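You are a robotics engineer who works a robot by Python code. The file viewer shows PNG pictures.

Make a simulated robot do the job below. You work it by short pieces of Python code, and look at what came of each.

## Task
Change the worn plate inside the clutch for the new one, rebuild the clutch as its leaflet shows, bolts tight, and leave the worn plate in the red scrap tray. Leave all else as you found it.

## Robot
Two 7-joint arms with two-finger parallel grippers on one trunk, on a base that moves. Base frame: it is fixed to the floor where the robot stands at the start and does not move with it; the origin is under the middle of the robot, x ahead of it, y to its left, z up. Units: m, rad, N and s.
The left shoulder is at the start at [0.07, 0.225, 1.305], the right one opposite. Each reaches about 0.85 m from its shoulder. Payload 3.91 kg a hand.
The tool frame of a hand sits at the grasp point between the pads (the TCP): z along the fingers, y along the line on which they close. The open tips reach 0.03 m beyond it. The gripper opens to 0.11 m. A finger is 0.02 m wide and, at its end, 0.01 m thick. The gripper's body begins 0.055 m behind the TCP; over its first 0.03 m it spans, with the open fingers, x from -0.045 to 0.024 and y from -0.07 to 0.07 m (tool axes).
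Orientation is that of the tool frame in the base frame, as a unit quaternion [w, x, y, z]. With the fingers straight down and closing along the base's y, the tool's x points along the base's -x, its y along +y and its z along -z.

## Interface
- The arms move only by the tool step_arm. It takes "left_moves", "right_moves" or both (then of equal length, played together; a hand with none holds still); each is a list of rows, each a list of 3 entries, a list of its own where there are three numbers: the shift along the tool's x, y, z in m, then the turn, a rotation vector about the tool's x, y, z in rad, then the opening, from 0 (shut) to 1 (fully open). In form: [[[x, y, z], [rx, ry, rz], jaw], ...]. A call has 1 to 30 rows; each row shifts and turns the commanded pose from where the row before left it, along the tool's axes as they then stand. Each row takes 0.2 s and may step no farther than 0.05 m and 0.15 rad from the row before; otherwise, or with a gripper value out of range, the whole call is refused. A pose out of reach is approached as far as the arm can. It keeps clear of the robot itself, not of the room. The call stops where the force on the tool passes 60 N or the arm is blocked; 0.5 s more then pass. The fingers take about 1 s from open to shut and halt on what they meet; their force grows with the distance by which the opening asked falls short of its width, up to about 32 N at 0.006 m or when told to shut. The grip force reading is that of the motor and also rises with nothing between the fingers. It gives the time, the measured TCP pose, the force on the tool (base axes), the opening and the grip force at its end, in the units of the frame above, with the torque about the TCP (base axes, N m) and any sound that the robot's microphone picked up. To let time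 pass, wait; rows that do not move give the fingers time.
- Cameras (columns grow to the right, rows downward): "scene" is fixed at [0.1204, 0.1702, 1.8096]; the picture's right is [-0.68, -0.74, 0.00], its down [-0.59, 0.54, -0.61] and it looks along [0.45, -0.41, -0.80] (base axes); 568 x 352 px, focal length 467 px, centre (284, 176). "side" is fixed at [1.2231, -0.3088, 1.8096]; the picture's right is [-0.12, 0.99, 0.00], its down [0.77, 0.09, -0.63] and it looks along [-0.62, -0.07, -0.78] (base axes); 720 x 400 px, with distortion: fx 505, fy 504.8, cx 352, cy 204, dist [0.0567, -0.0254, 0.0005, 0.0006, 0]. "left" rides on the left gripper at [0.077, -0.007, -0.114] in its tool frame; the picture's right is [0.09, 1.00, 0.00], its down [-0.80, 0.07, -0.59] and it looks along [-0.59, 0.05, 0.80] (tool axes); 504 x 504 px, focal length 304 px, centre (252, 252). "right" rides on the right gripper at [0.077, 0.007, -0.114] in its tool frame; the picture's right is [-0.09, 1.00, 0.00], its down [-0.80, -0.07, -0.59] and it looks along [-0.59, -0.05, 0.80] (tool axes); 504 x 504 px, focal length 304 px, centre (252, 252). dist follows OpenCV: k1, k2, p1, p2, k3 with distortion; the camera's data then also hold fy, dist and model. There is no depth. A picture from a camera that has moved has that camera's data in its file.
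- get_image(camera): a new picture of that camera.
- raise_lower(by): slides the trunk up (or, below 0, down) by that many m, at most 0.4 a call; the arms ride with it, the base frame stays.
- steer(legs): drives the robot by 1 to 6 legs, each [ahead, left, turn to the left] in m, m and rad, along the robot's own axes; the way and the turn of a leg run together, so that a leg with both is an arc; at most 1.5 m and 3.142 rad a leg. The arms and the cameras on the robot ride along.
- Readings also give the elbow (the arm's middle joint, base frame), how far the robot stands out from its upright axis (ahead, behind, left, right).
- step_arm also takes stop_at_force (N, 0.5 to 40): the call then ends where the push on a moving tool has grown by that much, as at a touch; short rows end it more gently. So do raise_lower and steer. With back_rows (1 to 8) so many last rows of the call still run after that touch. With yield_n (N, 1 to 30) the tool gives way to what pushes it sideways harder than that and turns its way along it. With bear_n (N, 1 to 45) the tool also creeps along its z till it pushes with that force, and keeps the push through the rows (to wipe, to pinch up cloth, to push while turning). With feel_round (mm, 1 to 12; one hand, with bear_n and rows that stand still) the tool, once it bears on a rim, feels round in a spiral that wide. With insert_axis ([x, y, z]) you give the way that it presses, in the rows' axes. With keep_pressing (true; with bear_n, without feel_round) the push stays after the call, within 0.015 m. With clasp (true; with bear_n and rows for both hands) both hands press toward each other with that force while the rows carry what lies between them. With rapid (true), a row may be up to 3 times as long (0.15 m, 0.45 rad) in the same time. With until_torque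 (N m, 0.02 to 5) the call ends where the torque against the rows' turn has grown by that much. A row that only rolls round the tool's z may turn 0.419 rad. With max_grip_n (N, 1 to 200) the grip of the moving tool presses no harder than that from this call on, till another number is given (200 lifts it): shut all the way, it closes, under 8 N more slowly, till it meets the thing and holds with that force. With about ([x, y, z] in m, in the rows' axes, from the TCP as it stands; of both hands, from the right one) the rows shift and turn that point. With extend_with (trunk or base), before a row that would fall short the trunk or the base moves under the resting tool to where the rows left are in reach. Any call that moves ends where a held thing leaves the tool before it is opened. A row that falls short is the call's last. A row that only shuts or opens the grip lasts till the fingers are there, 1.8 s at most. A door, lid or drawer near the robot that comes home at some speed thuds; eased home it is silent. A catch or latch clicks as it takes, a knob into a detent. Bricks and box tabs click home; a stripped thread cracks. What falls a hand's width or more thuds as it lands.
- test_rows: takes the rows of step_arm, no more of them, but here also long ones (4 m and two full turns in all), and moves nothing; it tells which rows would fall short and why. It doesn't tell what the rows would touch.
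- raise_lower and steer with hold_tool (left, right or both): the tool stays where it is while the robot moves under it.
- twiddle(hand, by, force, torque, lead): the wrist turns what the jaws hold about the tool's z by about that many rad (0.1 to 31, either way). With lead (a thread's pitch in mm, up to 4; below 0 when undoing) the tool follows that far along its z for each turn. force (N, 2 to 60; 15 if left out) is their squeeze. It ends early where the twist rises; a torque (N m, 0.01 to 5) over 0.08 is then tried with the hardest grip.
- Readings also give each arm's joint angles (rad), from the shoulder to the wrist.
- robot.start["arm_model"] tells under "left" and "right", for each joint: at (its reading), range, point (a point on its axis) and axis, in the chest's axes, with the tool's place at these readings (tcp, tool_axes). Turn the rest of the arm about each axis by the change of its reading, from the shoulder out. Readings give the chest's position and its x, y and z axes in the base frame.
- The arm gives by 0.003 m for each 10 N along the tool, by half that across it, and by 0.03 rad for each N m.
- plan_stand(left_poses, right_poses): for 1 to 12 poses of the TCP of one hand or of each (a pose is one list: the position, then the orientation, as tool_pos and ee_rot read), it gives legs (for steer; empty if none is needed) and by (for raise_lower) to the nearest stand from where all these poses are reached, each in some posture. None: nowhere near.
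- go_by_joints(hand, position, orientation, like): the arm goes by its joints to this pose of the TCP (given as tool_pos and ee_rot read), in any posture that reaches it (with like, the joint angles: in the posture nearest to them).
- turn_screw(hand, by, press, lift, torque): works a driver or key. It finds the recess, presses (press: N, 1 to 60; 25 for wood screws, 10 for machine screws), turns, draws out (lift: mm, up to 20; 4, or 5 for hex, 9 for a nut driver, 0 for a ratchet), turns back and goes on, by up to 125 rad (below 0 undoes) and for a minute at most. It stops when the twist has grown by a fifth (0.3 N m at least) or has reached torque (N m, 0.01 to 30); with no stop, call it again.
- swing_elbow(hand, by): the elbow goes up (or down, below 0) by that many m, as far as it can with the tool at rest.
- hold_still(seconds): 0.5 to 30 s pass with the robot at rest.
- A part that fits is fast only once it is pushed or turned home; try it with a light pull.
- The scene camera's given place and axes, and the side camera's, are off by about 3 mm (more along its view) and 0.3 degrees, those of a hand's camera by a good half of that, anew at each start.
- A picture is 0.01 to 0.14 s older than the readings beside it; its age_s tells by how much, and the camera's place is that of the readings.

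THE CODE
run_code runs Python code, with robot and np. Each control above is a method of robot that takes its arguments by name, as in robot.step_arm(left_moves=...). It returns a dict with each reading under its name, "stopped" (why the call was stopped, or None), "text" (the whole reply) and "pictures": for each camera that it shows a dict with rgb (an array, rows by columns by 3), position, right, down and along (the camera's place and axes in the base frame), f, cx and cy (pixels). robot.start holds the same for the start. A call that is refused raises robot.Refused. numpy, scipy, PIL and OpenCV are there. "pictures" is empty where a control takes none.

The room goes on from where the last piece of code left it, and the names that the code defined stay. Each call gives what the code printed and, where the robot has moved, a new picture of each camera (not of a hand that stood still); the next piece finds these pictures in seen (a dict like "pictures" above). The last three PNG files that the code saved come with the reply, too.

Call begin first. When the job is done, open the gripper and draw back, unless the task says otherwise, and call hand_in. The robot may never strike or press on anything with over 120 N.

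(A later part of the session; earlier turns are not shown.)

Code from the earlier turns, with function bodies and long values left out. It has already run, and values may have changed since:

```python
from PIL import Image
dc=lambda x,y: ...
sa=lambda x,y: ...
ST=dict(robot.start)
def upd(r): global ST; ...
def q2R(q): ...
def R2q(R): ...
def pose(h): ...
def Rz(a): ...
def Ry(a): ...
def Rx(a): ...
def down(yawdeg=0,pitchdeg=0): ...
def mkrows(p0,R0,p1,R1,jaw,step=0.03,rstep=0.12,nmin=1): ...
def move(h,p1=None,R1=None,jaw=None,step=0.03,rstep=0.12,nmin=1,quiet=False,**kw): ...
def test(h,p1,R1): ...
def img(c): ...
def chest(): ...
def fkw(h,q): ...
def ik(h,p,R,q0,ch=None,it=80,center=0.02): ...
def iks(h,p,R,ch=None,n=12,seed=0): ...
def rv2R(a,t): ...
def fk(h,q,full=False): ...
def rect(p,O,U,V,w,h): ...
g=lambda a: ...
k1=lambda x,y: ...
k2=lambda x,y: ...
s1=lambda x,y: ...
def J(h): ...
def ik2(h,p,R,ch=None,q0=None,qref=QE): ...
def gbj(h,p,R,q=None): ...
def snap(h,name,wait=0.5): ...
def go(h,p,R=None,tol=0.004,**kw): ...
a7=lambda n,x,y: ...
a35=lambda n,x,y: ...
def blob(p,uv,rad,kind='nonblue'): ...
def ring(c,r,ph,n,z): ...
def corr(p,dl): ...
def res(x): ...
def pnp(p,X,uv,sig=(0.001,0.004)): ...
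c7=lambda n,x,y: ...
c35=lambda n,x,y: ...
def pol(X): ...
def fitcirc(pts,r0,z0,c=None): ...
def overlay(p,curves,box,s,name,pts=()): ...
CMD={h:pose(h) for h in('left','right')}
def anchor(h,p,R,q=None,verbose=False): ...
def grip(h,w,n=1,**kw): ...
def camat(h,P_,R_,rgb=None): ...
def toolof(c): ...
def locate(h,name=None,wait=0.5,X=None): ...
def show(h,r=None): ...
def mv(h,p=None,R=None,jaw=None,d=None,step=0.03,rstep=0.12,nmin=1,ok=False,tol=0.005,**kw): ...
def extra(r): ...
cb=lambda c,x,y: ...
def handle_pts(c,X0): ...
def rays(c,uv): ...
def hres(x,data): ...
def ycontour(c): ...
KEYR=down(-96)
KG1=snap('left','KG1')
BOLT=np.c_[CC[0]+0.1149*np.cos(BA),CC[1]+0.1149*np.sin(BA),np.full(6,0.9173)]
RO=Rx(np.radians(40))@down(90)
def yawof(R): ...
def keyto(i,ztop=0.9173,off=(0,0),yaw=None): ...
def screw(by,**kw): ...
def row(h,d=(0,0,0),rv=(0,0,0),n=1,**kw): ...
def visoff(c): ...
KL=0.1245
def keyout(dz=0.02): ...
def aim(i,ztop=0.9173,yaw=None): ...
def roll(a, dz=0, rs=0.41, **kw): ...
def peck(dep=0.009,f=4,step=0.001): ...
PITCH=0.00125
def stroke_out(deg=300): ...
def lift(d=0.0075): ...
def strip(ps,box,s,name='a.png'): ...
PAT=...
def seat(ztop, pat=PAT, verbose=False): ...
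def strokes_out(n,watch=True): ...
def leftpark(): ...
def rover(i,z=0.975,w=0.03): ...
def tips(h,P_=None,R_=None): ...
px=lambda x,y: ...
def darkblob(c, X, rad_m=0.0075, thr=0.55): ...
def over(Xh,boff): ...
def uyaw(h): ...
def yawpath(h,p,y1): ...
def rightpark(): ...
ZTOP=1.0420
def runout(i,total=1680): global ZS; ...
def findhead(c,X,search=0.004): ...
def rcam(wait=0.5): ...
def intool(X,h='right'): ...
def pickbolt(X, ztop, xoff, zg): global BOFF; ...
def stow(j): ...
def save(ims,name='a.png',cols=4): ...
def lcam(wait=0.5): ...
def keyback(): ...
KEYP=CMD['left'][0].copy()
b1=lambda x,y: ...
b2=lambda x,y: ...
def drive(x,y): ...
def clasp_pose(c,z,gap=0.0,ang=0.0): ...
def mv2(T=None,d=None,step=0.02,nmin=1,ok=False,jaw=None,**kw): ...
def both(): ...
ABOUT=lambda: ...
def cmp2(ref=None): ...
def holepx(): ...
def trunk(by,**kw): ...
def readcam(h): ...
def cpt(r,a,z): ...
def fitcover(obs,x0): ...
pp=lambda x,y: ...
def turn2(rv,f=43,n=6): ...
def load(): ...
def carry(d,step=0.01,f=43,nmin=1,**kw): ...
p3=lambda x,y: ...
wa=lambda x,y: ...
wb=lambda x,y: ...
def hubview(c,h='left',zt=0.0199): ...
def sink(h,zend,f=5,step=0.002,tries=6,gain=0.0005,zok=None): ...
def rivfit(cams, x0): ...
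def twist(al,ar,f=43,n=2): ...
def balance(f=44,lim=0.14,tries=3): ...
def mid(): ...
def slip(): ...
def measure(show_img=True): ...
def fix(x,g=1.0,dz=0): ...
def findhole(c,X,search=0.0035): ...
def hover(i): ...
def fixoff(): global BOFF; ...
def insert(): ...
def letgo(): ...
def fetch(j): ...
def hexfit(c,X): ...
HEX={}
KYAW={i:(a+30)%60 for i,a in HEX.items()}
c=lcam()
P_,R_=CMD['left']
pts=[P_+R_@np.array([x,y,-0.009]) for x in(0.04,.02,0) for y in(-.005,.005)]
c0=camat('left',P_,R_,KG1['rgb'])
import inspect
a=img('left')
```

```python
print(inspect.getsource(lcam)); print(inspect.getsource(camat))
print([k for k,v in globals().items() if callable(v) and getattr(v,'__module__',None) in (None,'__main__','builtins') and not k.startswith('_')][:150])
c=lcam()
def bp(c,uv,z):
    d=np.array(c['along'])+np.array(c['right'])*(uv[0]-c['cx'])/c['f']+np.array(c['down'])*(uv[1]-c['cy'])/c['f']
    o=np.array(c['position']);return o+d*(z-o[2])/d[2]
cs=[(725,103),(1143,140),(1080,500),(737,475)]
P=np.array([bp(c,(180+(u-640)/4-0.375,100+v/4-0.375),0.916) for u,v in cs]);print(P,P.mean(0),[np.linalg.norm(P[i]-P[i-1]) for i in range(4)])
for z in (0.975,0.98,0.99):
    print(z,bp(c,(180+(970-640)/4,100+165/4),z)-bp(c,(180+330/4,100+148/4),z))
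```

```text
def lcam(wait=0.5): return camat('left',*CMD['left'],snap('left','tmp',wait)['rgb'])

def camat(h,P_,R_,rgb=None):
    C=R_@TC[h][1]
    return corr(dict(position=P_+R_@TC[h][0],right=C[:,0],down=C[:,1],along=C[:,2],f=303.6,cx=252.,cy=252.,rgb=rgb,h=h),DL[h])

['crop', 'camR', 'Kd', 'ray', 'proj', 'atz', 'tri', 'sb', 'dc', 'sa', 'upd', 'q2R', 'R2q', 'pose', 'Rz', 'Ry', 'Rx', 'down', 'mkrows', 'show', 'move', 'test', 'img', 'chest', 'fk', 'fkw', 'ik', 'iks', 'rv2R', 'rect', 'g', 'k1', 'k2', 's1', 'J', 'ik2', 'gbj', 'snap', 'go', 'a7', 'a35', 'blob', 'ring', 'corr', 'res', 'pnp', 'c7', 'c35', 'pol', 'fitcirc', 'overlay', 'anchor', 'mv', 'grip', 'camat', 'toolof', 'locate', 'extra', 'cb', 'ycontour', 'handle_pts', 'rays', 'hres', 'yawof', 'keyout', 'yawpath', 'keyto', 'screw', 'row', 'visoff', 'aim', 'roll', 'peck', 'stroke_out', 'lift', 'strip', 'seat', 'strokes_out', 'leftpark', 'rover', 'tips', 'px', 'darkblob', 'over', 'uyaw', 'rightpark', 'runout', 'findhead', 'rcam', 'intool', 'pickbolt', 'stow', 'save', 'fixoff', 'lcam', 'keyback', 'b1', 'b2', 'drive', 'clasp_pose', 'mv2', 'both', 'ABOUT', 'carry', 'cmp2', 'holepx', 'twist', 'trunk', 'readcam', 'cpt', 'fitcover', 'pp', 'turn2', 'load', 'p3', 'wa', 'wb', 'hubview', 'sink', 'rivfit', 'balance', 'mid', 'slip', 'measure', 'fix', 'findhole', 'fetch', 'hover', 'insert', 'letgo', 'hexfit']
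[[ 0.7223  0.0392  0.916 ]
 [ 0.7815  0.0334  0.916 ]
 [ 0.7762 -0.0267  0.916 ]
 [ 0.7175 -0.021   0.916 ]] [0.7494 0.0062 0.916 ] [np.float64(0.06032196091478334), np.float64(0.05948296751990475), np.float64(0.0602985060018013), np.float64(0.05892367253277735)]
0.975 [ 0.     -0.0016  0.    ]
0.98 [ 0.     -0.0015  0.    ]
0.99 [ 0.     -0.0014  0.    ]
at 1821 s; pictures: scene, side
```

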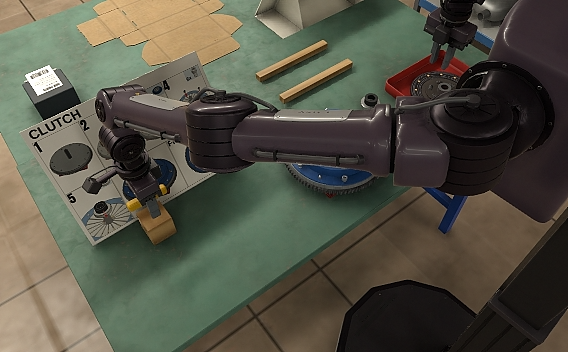

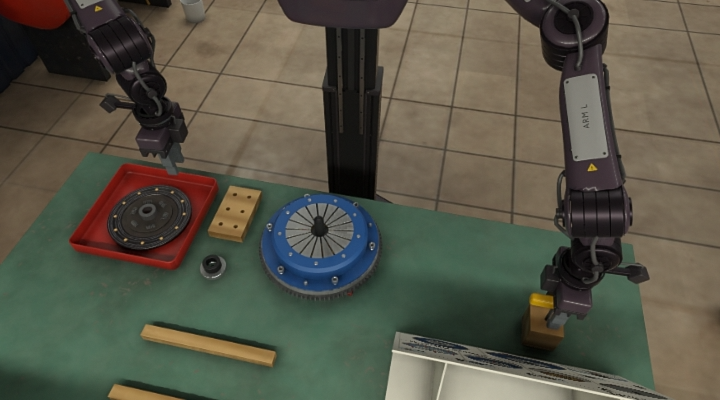

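```python
Rk=Rx(0.023)@KEYR
mv('left',[0.750,0.0037,0.9803],Rk,nmin=2)
a=snap('left','tmp',0.5);show('left')
grip('left',0,max_grip_n=200);grip('left',0,n=3);show('left')
b=snap('left','tmp',0.5)
strip([KG1,a,b],(210,120,320,300),4)
```

```text
left t 1822.6 [0.7499 0.0031 0.9794] z [-0.003  0.024] yaw -96.0 F [-1.2, 0.1, -0.7] T [0.0, 0.0, 0.02] w 0.0502 g 0.0 stop 
left t 1824.4 [0.7504 0.0034 0.9813] z [-0.006  0.024] yaw -95.9 F [0.5, 0.2, 0.1] T [0.02, -0.04, 0.0] w 0.0177 g 31.9 stop
at 1825 s; pictures: scene, left, side, a.png
```

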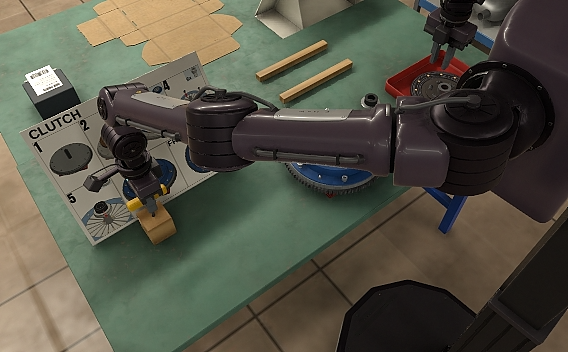

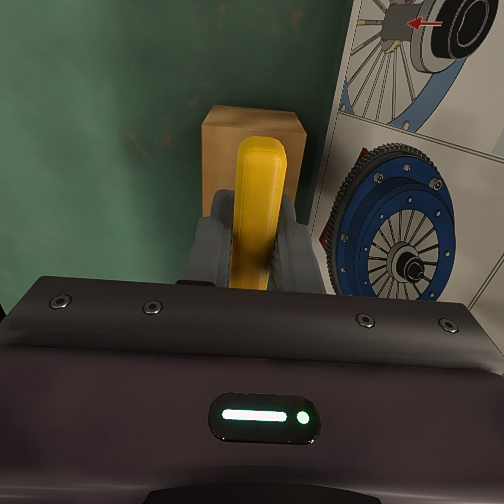

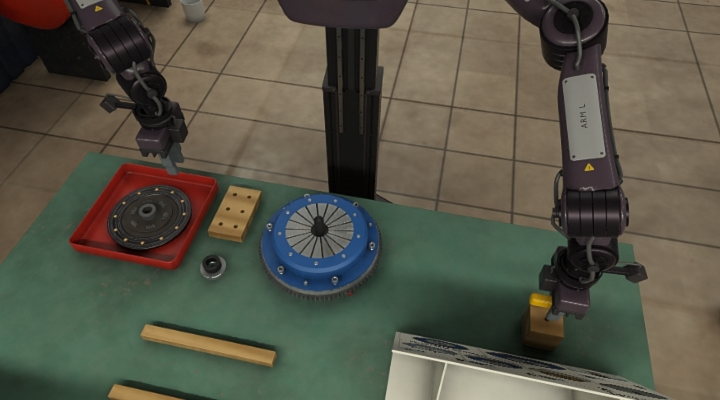

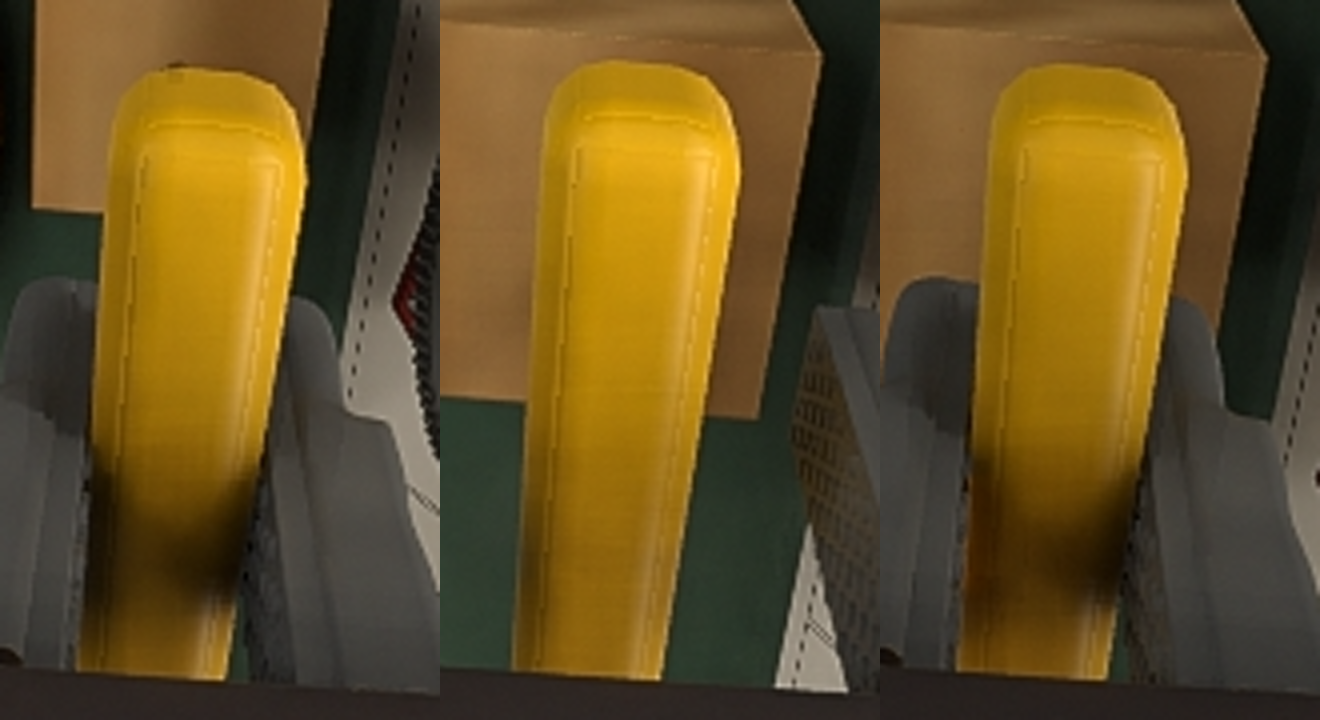

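```python
r=row('left',(0,0,-0.005),n=17,stop_at_force=10);show('left')
assert not r['stopped']
mv('left',[0.748,0.0,1.135],KEYR)
c=keyto(4,0.935);print(visoff(c))
mv('right',[0.58,-0.76,1.06],RO,jaw=1.0);mv('right',[0.60,-0.70,0.98],RO)
a=snap('right','tmp',0.5)
print(uyaw('left'))
yawpath('left',CMD['left'][0],-80);b=snap('right','tmp',0.5);cb_=locate('left');print(visoff(cb_))
yawpath('left',CMD['left'][0],10);b2_=snap('right','tmp',0.5);cb_=locate('left');print(visoff(cb_))
yawpath('left',CMD['left'][0],-260);b3_=snap('right','tmp',0.5);cb_=locate('left');print(visoff(cb_))
strip([b3_,a,b,b2_],(232,130,282,250),6)
```

```text
left t 1828.9 [0.7496 0.0008 1.0661] z [-0.     0.021] yaw -95.8 F [0.2, 0.0, -0.5] T [-0.02, 0.0, -0.02] w 0.0177 g 31.8 stop 
left n 4 vis-cmd mm [ 0.0616 -0.3117  0.1452] mrad [-0.0794  0.1362  0.838 ] read-cmd [ 0.5404 -0.7902 -0.4   ]
left q [1.73, -0.211, -1.988, 1.321, -1.169, 0.255, 0.161] elbow [0.5252, -0.3056, 1.4306]
[ 0.     -0.0003  0.0001]
-170.0
left n 3 vis-cmd mm [-0.3179 -0.958   0.1156] mrad [-2.0041 -1.447  -7.3396] read-cmd [ 0.2404 -1.3902  0.1   ]
[-0.0001 -0.0012  0.0001]
  >> ['left hand out of reach, approached as far as the arm can: row 12 (row 12: joint 5, 7 at its end (1 is at the shoulder); short by 0.001 m and 0.087 rad)']
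left t 1851.2 [ 0.6036 -0.5663  1.0649] z [-0.004 -0.   ] yaw 4.8 F [0.4, -0.7, -0.6] T [0.02, -0.01, 0.01] w 0.0177 g 32.2 stop 
left q [1.475, -0.155, -1.665, 1.22, -1.463, -0.063, 3.03] elbow [0.5306, -0.2895, 1.3637]
Traceback (most recent call last):
  File "code112", line 9, in <module>
    yawpath('left',CMD['left'][0],10);b2_=snap('right','tmp',0.5);cb_=locate('left');print(visoff(cb_))
    ~~~~~~~^^^^^^^^^^^^^^^^^^^^^^^^^^
  File "code56", line 7, in yawpath
    for i in range(1,n+1): mv(h,p0+(np.array(p)-p0)*i/n,down(y0+(y1-y0)*i/n),rstep=0.14)
                           ~~^^^^^^^^^^^^^^^^^^^^^^^^^^^^^^^^^^^^^^^^^^^^^^^^^^^^^^^^^^^
  File "code29", line 19, in mv
    if not ok: show(h);J(h);raise RuntimeError('short %.4f %.3f %s'%(e,a,r['stopped']))
                            ^^^^^^^^^^^^^^^^^^^^^^^^^^^^^^^^^^^^^^^^^^^^^^^^^^^^^^^^^^^
RuntimeError: short 0.0018 0.091 None
at 1851 s; pictures: scene, right, left, side
```

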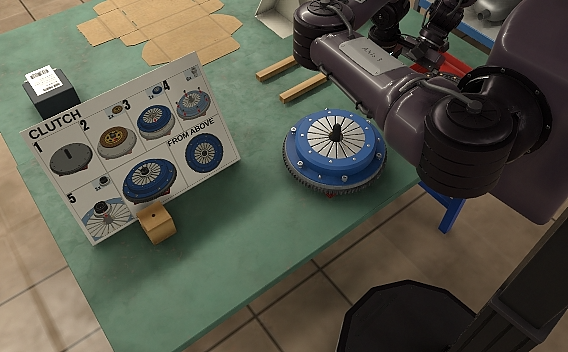

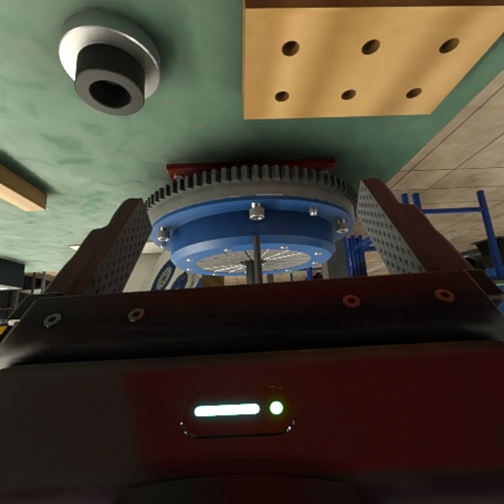

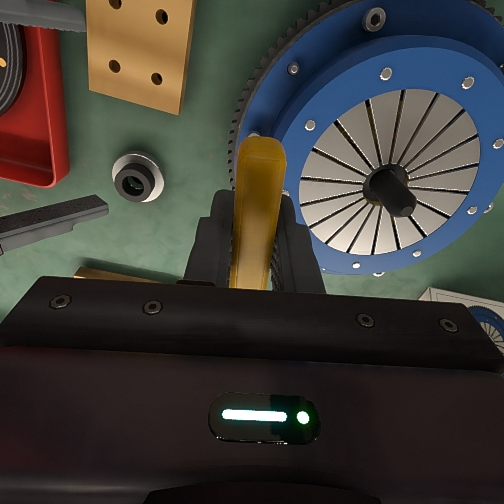

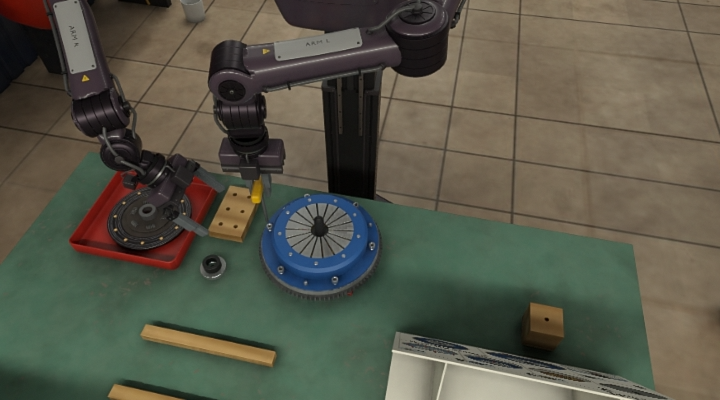

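```python
b2_=snap('right','tmp',0.3)
pk=[*BOLT[4,:2],1.0655]
yawpath('left',pk,-170);J('left')
anchor('left',[*BOLT[4,:2],1.07],down(-170),q=[1.73, -0.211, -1.988, 1.321, -1.169, 0.255, 0.161]);mv('left',pk)
a2=snap('right','tmp',0.5);show('left')
yawpath('left',pk,-260);b3_=snap('right','tmp',0.5);show('left');J('left')
strip([b3_,a2,a,b,b2_],(237,195,277,270),7)
```

```text
Traceback (most recent call last):
  File "code113", line 1, in <module>
    b2_=snap('right','tmp',0.3)
  File "code19", line 4, in snap
    if wait: upd(robot.hold_still(seconds=wait))
                 ~~~~~~~~~~~~~~~~^^^^^^^^^^^^^^
Refused: 0.3 is not a number from 0.5 to 30
at 1851 s; pictures: none, as the robot has not moved
```

```python
b2_=snap('right','tmp',0.5)
pk=[*BOLT[4,:2],1.0655]
yawpath('left',pk,-170);J('left')
anchor('left',[*BOLT[4,:2],1.07],down(-170),q=[1.73, -0.211, -1.988, 1.321, -1.169, 0.255, 0.161]);mv('left',pk)
a2=snap('right','tmp',0.5);show('left')
yawpath('left',pk,-260);b3_=snap('right','tmp',0.5);show('left');J('left')
strip([b3_,a2,a,b,b2_],(237,195,277,270),7)
```

```text
left q [1.833, -0.244, -2.101, 1.374, -1.026, 0.358, 0.25] elbow [0.5186, -0.3138, 1.4598]
left t 1858.7 [ 0.6013 -0.5658  1.0656] z [0.002 0.002] yaw -170.0 F [1.3, -1.3, -0.5] T [0.0, 0.04, 0.02] w 0.0177 g 31.8 stop 
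left t 1861.9 [ 0.6019 -0.5669  1.0661] z [-0.     0.003] yaw 100.1 F [0.3, 0.0, -0.7] T [0.0, 0.04, 0.05] w 0.0177 g 32.3 stop 
left q [1.829, -0.258, -2.122, 1.358, -1.011, 0.365, -1.314] elbow [0.5171, -0.3185, 1.4616]
at 1862 s; pictures: scene, left, side, a.png
```

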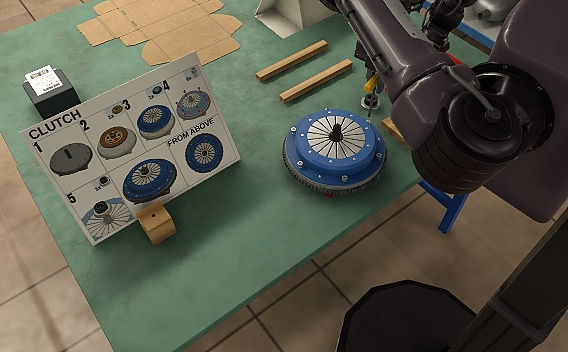

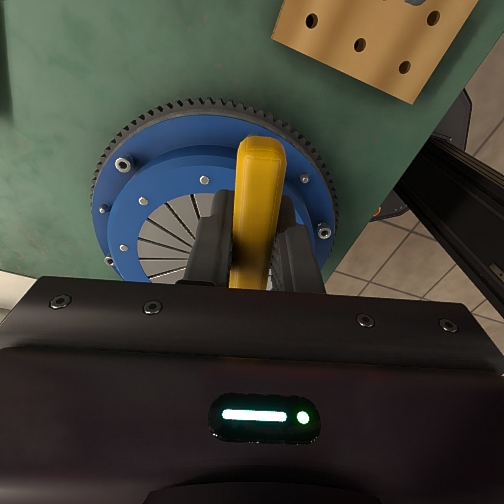

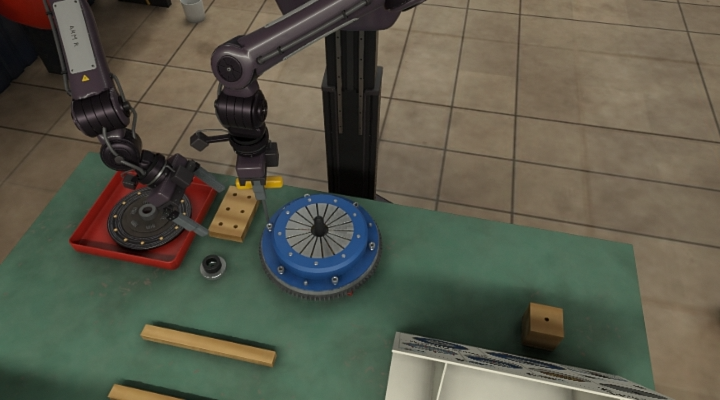

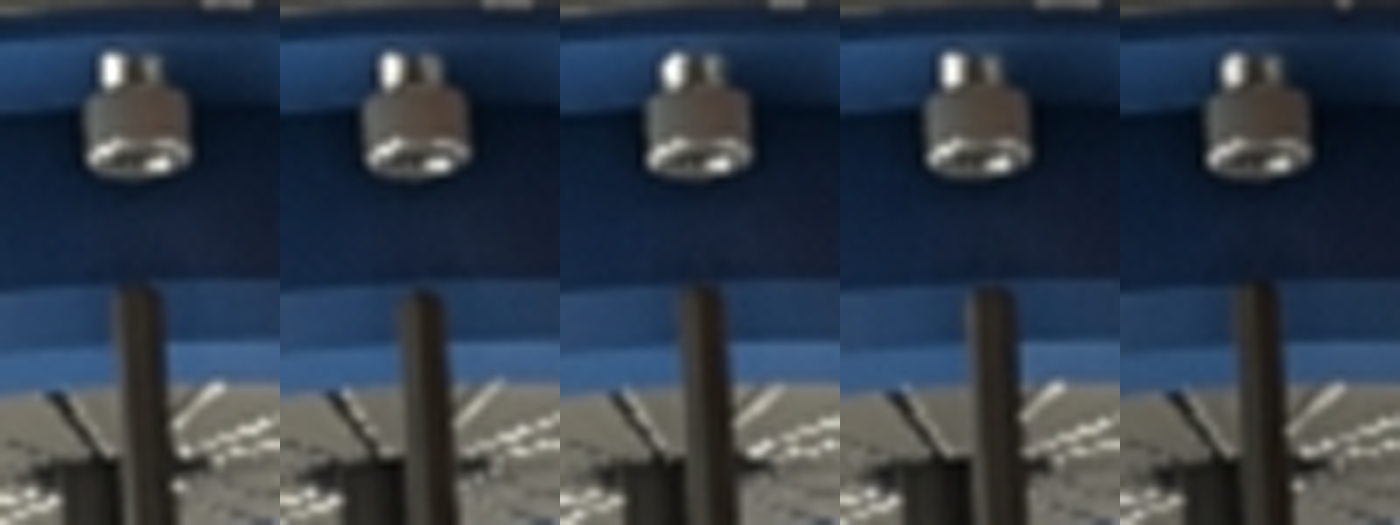

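```python
ps=[];RD_=[]
for y in (-338,-278,-218,-158,-98,-38):
    yawpath('left',[*BOLT[4,:2],1.055],y);ps.append(snap('right','tmp',0.5));P_,R_=pose('left');t=P_+R_@[0,0,KL]-[*BOLT[4,:2],1.055-KL]
    RD_.append(t);print(y,np.round(t*1e3,2),ST['left_joint angles'])
strip(ps,(242,195,272,260),8)
```

```text
-338 [0.24 0.9  1.3 ] [1.862, -0.288, -2.19, 1.368, -0.927, 0.403, -2.625]
-278 [0.05 0.48 0.6 ] [1.712, -0.222, -2.014, 1.306, -1.147, 0.253, -1.735]
-218 [-0.59  0.09  0.4 ] [1.6, -0.192, -1.904, 1.26, -1.255, 0.126, -0.768]
-158 [-0.7   0.75  0.5 ] [1.611, -0.19, -1.906, 1.267, -1.255, 0.136, 0.286]
-98 [-2.45 -1.25 -0.7 ] [1.634, -0.194, -1.934, 1.283, -1.222, 0.161, 1.356]
-38 [ 0.44 -1.38 -0.1 ] [1.59, -0.185, -1.89, 1.26, -1.264, 0.115, 2.367]
at 1878 s; pictures: scene, left, side, a.png
```

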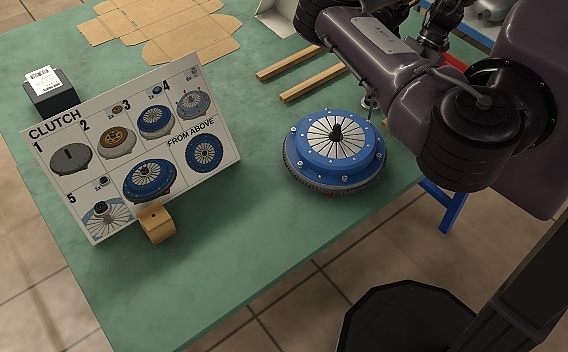

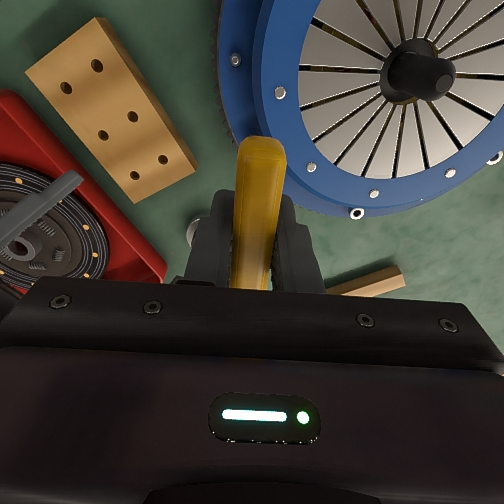

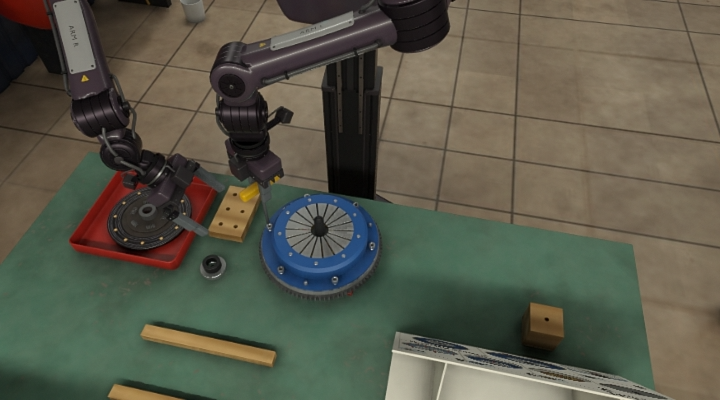

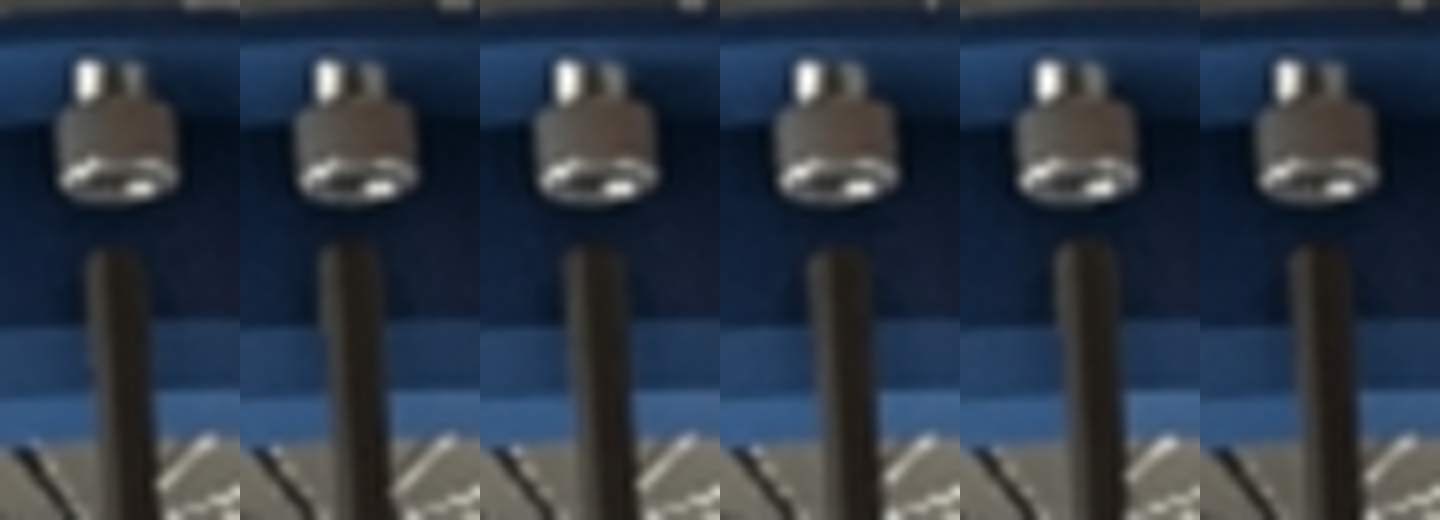

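```python
mv('left',[*BOLT[4,:2],1.051],nmin=2)
c=locate('left');print(visoff(c))
p0_=snap('right','tmp',0.5)
z,k,F=seat(1.047,verbose=True);print(z,k,F);show('left')
p1_=snap('right','tmp',0.5)
if z is not None:
    for j in range(3):
        r=roll(np.radians(95),dz=PITCH*95/360,until_torque=0.15);show('left')
        if r['stopped']: break
p2_=snap('right','tmp',0.5)
strip([p0_,p1_,p2_],(237,195,277,260),10)
```

```text
left n 4 vis-cmd mm [ 0.1969 -1.0896 -0.2114] mrad [-2.456  -0.1498 -5.5194] read-cmd [-0.7596  0.5098  0.9   ]
[ 0.0002 -0.0014 -0.0002]
   peck 0 1.0464 [0.03, -0.01, -0.01]
   peck 1 1.0427 [0.19, 0.16, 0.0]
1.0427 1 [-1.2048  1.3655]
left t 1884.7 [ 0.6029 -0.5653  1.0427] z [-0.009  0.003] yaw -38.2 F [-1.9, 1.1, -0.9] T [0.19, 0.16, 0.0] w 0.0177 g 32.1 stop stopped in row 10 (left hand): the force on the tool changed by as muc
left t 1886.6 [ 0.6029 -0.5657  1.0424] z [-0.01   0.002] yaw -133.0 F [-1.2, 0.0, -1.5] T [0.07, 0.19, -0.02] w 0.0177 g 32.2 stop 
left t 1888.1 [ 0.6024 -0.5661  1.0424] z [-0.006  0.007] yaw 131.7 F [-2.0, -0.1, 2.8] T [0.04, 0.23, 0.06] w 0.0177 g 32.2 stop 
left t 1889.5 [ 0.6026 -0.5657  1.042 ] z [-0.01  -0.001] yaw 36.8 F [-2.5, 1.1, 2.1] T [0.11, 0.26, 0.04] w 0.0177 g 31.8 stop
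at 1890 s; pictures: scene, left, side, a.png
```

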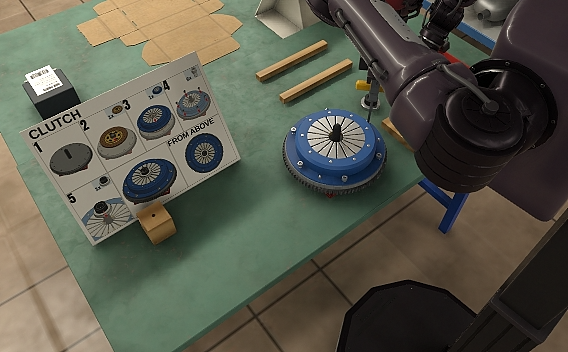

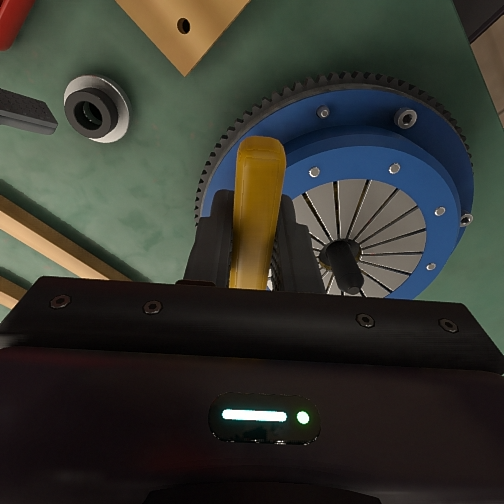

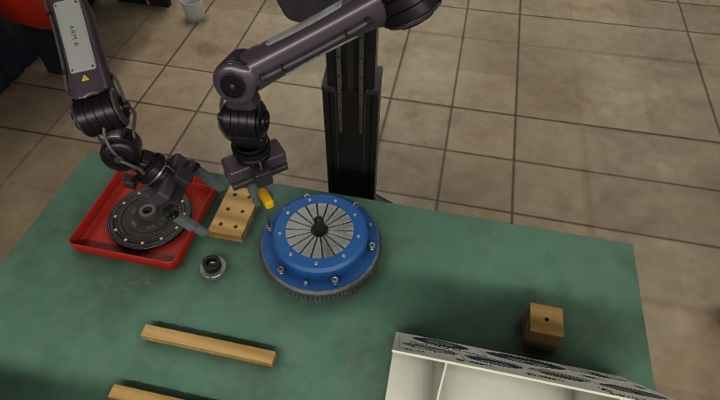

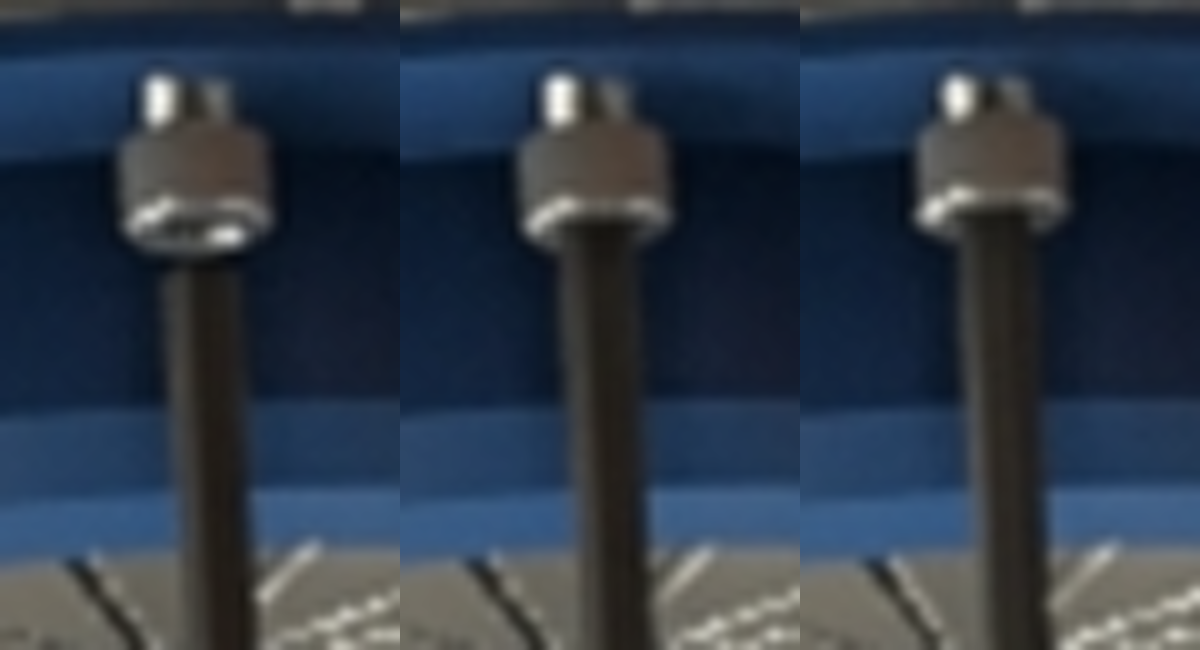

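```python
def sideF():
    T=np.array(ST['left_ft_torque']);return np.array([-T[1],T[0]])/KL
def stroke_in(deg=300,tq=0.12,rs=0.41):
    Fs=[]
    n=int(np.ceil((deg+5)/155))
    for j in range(n):
        r=roll(np.radians(deg+5)/n,dz=PITCH*deg/360/n,until_torque=tq,rs=rs);Fs.append(sideF())
        if r['stopped']: show('left');return False,np.mean(Fs,0)
    return True,np.mean(Fs,0)
def restroke(zb,Fm=None,deg=300):
    # zb: expected TCP height at the socket's bottom
    row('left',rv=(0,0,-np.radians(5)))
    lift(0.0078)
    if Fm is not None: mv('left',d=[*np.clip(0.0004*Fm,-0.001,0.001),0])
    roll(-np.radians(deg))
    return seat(zb+0.0045)
tot=280;zb=1.0417;Fm=np.array([-1.7,0.6])
for s in range(3):
    z,k,F=restroke(zb,Fm);print('seat',z,k,F,'yaw',uyaw('left'),'q7',ST['left_joint angles'][6])
    if z is None: break
    ok,Fm=stroke_in(300);tot+=300;zb=(zb+z)/2-PITCH*300/360
    print(' tot',tot,'Fm',Fm,'T',ST['left_ft_torque'],'Fz',ST['left_force'][2],pose('left')[0])
    if not ok: break
p3_=snap('right','tmp',0.5)
strip([p0_,p2_,p3_],(237,195,277,260),10)
```

```text
seat 1.0413 2 [-0.7229  0.    ] yaw -17.999999999999986 q7 2.704
 tot 580 Fm [-0.4016  0.8835] T [0.11, 0.05, 0.01] Fz 0.0 [ 0.6008 -0.5659  1.0398]
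seat 1.0402 0 [ 0.4016 -0.0803] yaw -17.99999999999994 q7 2.683
 tot 880 Fm [ 0.0402 -0.1606] T [-0.03, 0.04, 0.0] Fz 0.5 [ 0.6013 -0.5655  1.0406]
seat 1.0392 0 [-0.     -0.3213] yaw -17.99999999999989 q7 2.66
 tot 1180 Fm [ 0.3213 -0.2811] T [0.01, -0.07, 0.0] Fz 0.3 [ 0.6015 -0.5666  1.038 ]
at 1929 s; pictures: scene, left, side, a.png
```

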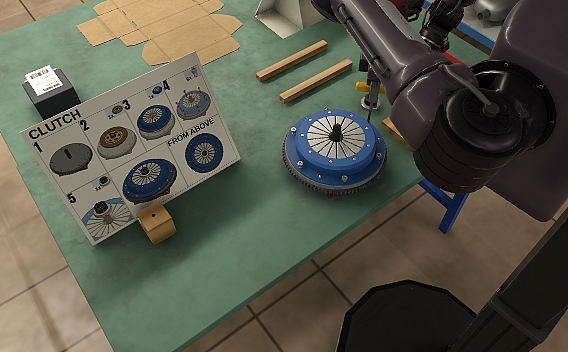

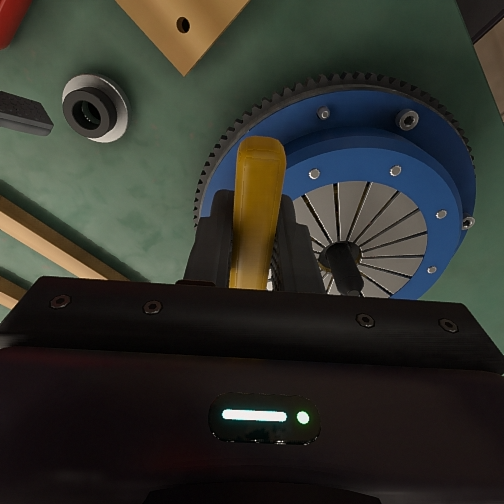

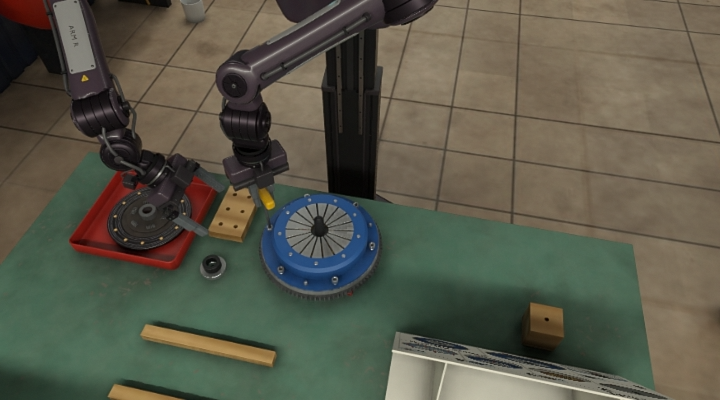

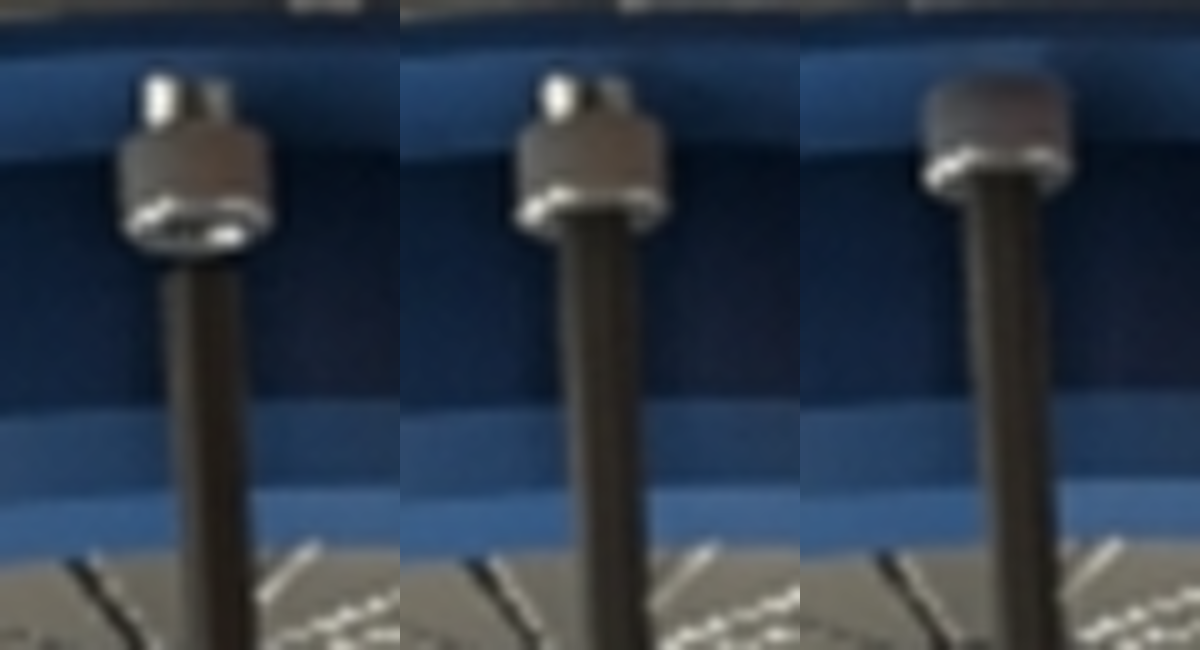

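```python
TOT={4:1180};OFF={}
def leave(i):
    row('left',rv=(0,0,-np.radians(5)))
    KYAW[i]=uyaw('left')%60;OFF[i]=CMD['left'][0][:2]-BOLT[i,:2]
    lift(0.0078);mv('left',d=[0,0,0.03])
def approach(i,zt,off=None):
    keyto(i,0.935);q7=np.degrees(ST['left_joint angles'][6])
    ye=-170-q7+156;y1=KYAW[i]+60*np.floor((ye-KYAW[i])/60)
    yawpath('left',[*BOLT[i,:2],1.08],y1);anchor('left',[*BOLT[i,:2],1.075],down(y1))
    mv('left',[*BOLT[i,:2],zt+0.004]);c=locate('left');o=visoff(c);o[2]=0
    mv('left',d=-0.7*np.clip(o,-0.002,0.002),nmin=1)
    z,k,F=seat(zt+0.0003);print('bolt',i,'first seat',z,k,F,'yaw',y1,'q7',ST['left_joint angles'][6])
    return z,y1,ye
def runin(i,total=1150):
    z,y1,ye=approach(i,1.047)
    if z is None: return False
    deg=300-(ye-y1);tot=0;zb=z
    while True:
        ok,Fm=stroke_in(deg);tot+=deg;TOT[i]=tot;zb-=PITCH*deg/360
        print(' tot',round(tot),'Fm',Fm,'T',ST['left_ft_torque'],'Fz',ST['left_force'][2])
        if not ok: return False
        if tot>=total-30: break
        z,k,F=restroke(zb,Fm);print(' seat',z,k,F,'q7',ST['left_joint angles'][6])
        if z is None: return False
        zb=(zb+z)/2;deg=min(300,total+30-tot)
    leave(i);return True
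leave(4)
print(runin(1),KYAW,TOT,OFF)
```

```text
left n 6 vis-cmd mm [0.7435 1.3704 0.5906] mrad [-0.4385  1.0593 -0.3547] read-cmd [ 1.7155  0.3871 -0.3   ]
left q [1.801, 0.482, -2.084, 1.794, -1.129, 0.11, -0.106] elbow [0.5076, -0.0994, 1.4508]
left n 6 vis-cmd mm [ 0.371   1.1167 -0.0694] mrad [ 2.7846  2.7402 -5.9047] read-cmd [ 0.3155  0.4871 -0.6   ]
bolt 1 first seat 1.0426 0 [ 0.3213 -1.0442] yaw -24.0 q7 2.421
 tot 284 Fm [-0.0402 -1.6064] T [-0.21, 0.01, 0.03] Fz 0.2
 seat 1.0416 0 [ 0.1606 -0.5622] q7 2.63
 tot 584 Fm [ 0.5221 -0.4016] T [-0.06, -0.07, 0.0] Fz 2.1
 seat 1.0402 0 [ 0.4819 -0.5622] q7 2.63
 tot 884 Fm [ 0.5622 -0.4819] T [-0.03, -0.04, 0.04] Fz 2.6
 seat 1.0408 0 [-0.0803 -0.241 ] q7 2.625
 tot 1180 Fm [-1.2851  1.0843] T [0.17, 0.16, -0.01] Fz 2.0
True {0: np.float64(42.0), 1: np.float64(56.000000000000114), 2: np.float64(18.0), 3: np.float64(18.0), 4: np.float64(42.000000000000114), 5: np.float64(54.0)} {4: 1180, 1: np.float64(1180.0)} {4: array([-0.0008,  0.0005]), 1: array([ 0.0004, -0.002 ])}
at 1992 s; pictures: scene, left, side
```

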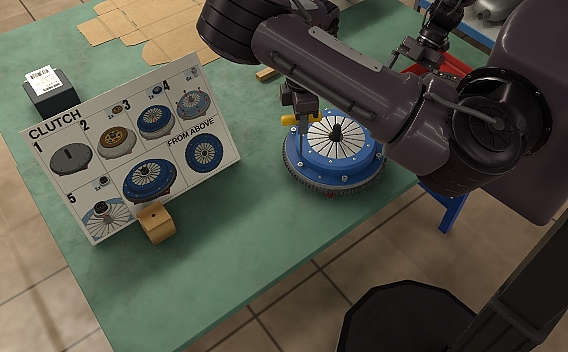

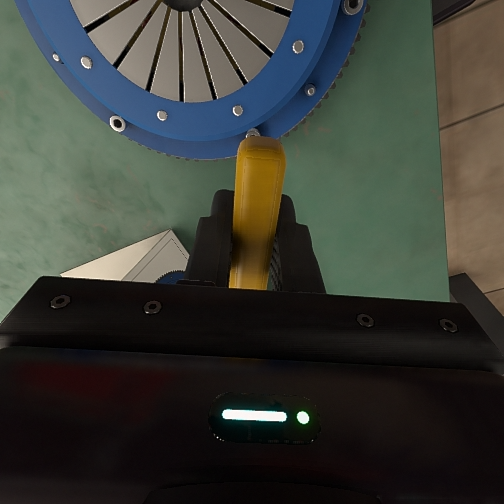

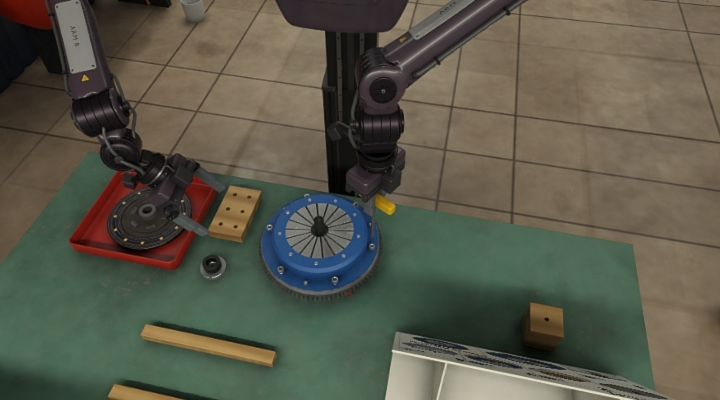

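```python
if runin(3): print(runin(0))
print(KYAW,TOT,OFF)
a=img('right');strip([p3_,a],(140,180,370,290),3)
```

```text
left n 4 vis-cmd mm [-0.8497  0.7188  0.8591] mrad [ 0.9717  2.2715 -5.8058] read-cmd [-0.4759  0.7054  1.3   ]
left q [1.817, -0.003, -2.009, 1.873, -1.08, 0.106, 0.45] elbow [0.5313, -0.2449, 1.4649]
left n 4 vis-cmd mm [-0.2114  0.2286 -0.4863] mrad [ 1.5849  1.7722 -6.2682] read-cmd [0.5241 0.1054 0.1   ]
bolt 3 first seat 1.0419 0 [ 0.6426 -0.6426] yaw -42.0 q7 2.623
 tot 298 Fm [ 0.9639 -0.7229] T [-0.06, -0.1, 0.0] Fz 1.4
 seat 1.0413 0 [ 0.4016 -0.4016] q7 2.609
 tot 598 Fm [ 0.241  -0.1606] T [-0.03, -0.03, 0.02] Fz 3.8
 seat 1.0402 0 [ 0.1606 -0.1606] q7 2.59
 tot 898 Fm [-0.6426  0.7229] T [0.15, 0.09, 0.03] Fz -0.6
 seat 1.0398 0 [0.0803 0.0803] q7 2.588
 tot 1180 Fm [ 0.2811 -0.1606] T [-0.06, -0.08, 0.03] Fz 1.9
left n 3 vis-cmd mm [ 0.3408  0.7221 -0.3387] mrad [ 1.2216 -1.3781 -3.1584] read-cmd [ 0.5319 -1.2086  0.8   ]
left q [1.712, 0.157, -2.035, 1.257, -1.185, 0.262, -0.278] elbow [0.5347, -0.1943, 1.4265]
left n 4 vis-cmd mm [1.4848 1.0272 1.3199] mrad [ 1.3934 -2.486  -4.6778] read-cmd [1.1319 0.1914 0.9   ]
bolt 0 first seat 1.0427 0 [ 0.1606 -0.4016] yaw -18.0 q7 2.323
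 tot 280 Fm [ 0.     -0.6024] T [-0.07, 0.01, 0.02] Fz -0.8
 seat 1.0413 0 [-0.     -0.0803] q7 2.62
 tot 580 Fm [-0.1606 -0.6426] T [-0.03, -0.04, 0.02] Fz -0.9
 seat 1.0414 0 [-0.241  -0.3213] q7 2.623
 tot 880 Fm [ 0.1606 -0.241 ] T [-0.02, -0.01, 0.0] Fz -0.4
 seat 1.0391 0 [-0.1606 -0.1606] q7 2.621
 tot 1180 Fm [ 0.0803 -0.241 ] T [-0.06, 0.01, 0.0] Fz 3.7
True
{0: np.float64(2.000000000000057), 1: np.float64(56.000000000000114), 2: np.float64(18.0), 3: np.float64(38.00000000000017), 4: np.float64(42.000000000000114), 5: np.float64(54.0)} {4: 1180, 1: np.float64(1180.0), 3: np.float64(1180.0), 0: np.float64(1180.0)} {4: array([-0.0008,  0.0005]), 1: array([ 0.0004, -0.002 ]), 3: array([ 0.0005, -0.0004]), 0: array([-0.0013, -0.0014])}
at 2109 s; pictures: scene, left, side, a.png
```

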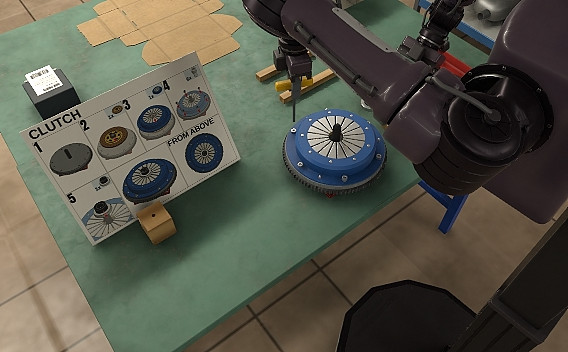

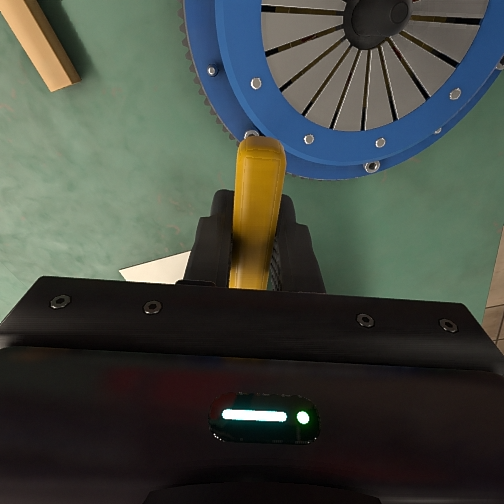

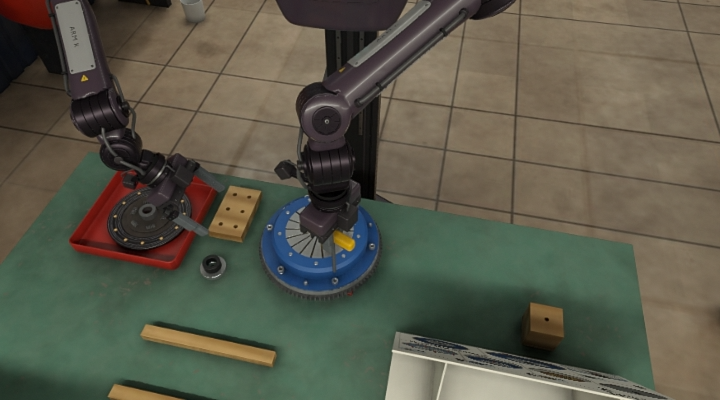

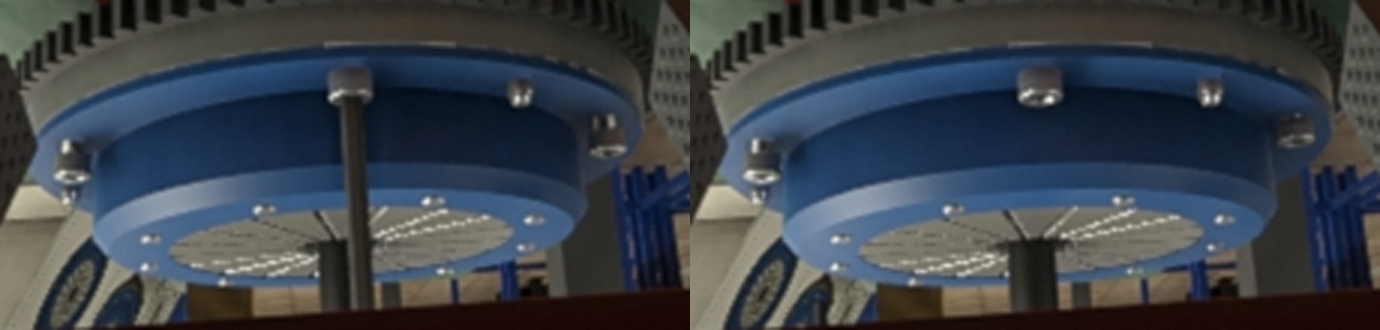

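```python
if runin(2): print(runin(5))
print(KYAW,TOT,OFF)
b=img('right');strip([a,b],(140,180,370,290),3)
```

```text
left n 4 vis-cmd mm [-0.8088  1.604   0.6442] mrad [ 1.4482  2.1196 -7.9103] read-cmd [-0.9884 -0.3559  0.7   ]
left q [1.777, 0.403, -2.023, 2.096, -1.159, -0.019, 0.248] elbow [0.5158, -0.1243, 1.4448]
left n 2 vis-cmd mm [-0.6136  0.9062 -0.2017] mrad [ 3.1361  0.9446 -1.0636] read-cmd [-0.0884  0.2441 -0.3   ]
bolt 2 first seat 1.0438 1 [-0.     -1.2048] yaw -42.0 q7 2.459
 tot 286 Fm [-1.4458 -1.245 ] T [-0.18, 0.26, 0.01] Fz 2.0
 seat 1.0419 0 [ 0.241  -0.1606] q7 2.642
 tot 586 Fm [ 0.4016 -0.3614] T [-0.01, -0.05, -0.02] Fz 2.0
 seat 1.0399 0 [ 0.1606 -0.6426] q7 2.646
 tot 886 Fm [-1.2048  1.1647] T [0.13, 0.15, -0.01] Fz -1.2
 seat 1.0401 0 [-0.8835  0.9639] q7 2.632
 tot 1180 Fm [-0.9639  1.004 ] T [0.13, 0.12, 0.0] Fz 2.0
left n 5 vis-cmd mm [0.5509 0.7881 0.5775] mrad [ 1.5537 -0.7274 -5.0005] read-cmd [-0.4556  0.6528 -0.    ]
left q [1.676, -0.188, -2.039, 0.965, -1.216, 0.353, -0.204] elbow [0.5292, -0.2956, 1.4102]
left n 2 vis-cmd mm [1.5998 0.3059 0.4081] mrad [ 1.8645 -4.2832 -3.4734] read-cmd [-0.7556  1.3528 -0.9   ]
bolt 5 first seat 1.0422 0 [-0.0803 -0.4819] yaw -6.0 q7 2.627
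 tot 296 Fm [ 0.     -0.5221] T [-0.01, 0.04, 0.02] Fz 0.1
 seat 1.0411 0 [-0.1606  0.4016] q7 2.621
 tot 596 Fm [ 0.0803 -1.0843] T [-0.04, -0.11, 0.0] Fz -0.6
 seat 1.0402 0 [-0.4819  1.0442] q7 2.623
 tot 896 Fm [-0.2811 -0.1205] T [-0.03, 0.04, -0.02] Fz 0.4
 seat 1.0396 0 [-0.      0.1606] q7 2.639
 tot 1180 Fm [-0.3213  0.9237] T [0.03, 0.05, -0.01] Fz -1.6
True
{0: np.float64(2.000000000000057), 1: np.float64(56.000000000000114), 2: np.float64(38.000000000000114), 3: np.float64(38.00000000000017), 4: np.float64(42.000000000000114), 5: np.float64(14.000000000000114)} {4: 1180, 1: np.float64(1180.0), 3: np.float64(1180.0), 0: np.float64(1180.0), 2: np.float64(1180.0), 5: np.float64(1180.0)} {4: array([-0.0008,  0.0005]), 1: array([ 0.0004, -0.002 ]), 3: array([ 0.0005, -0.0004]), 0: array([-0.0013, -0.0014]), 2: array([ 0.0005, -0.0011]), 5: array([-0.0015, -0.0011])}
at 2232 s; pictures: scene, left, side, a.png
```

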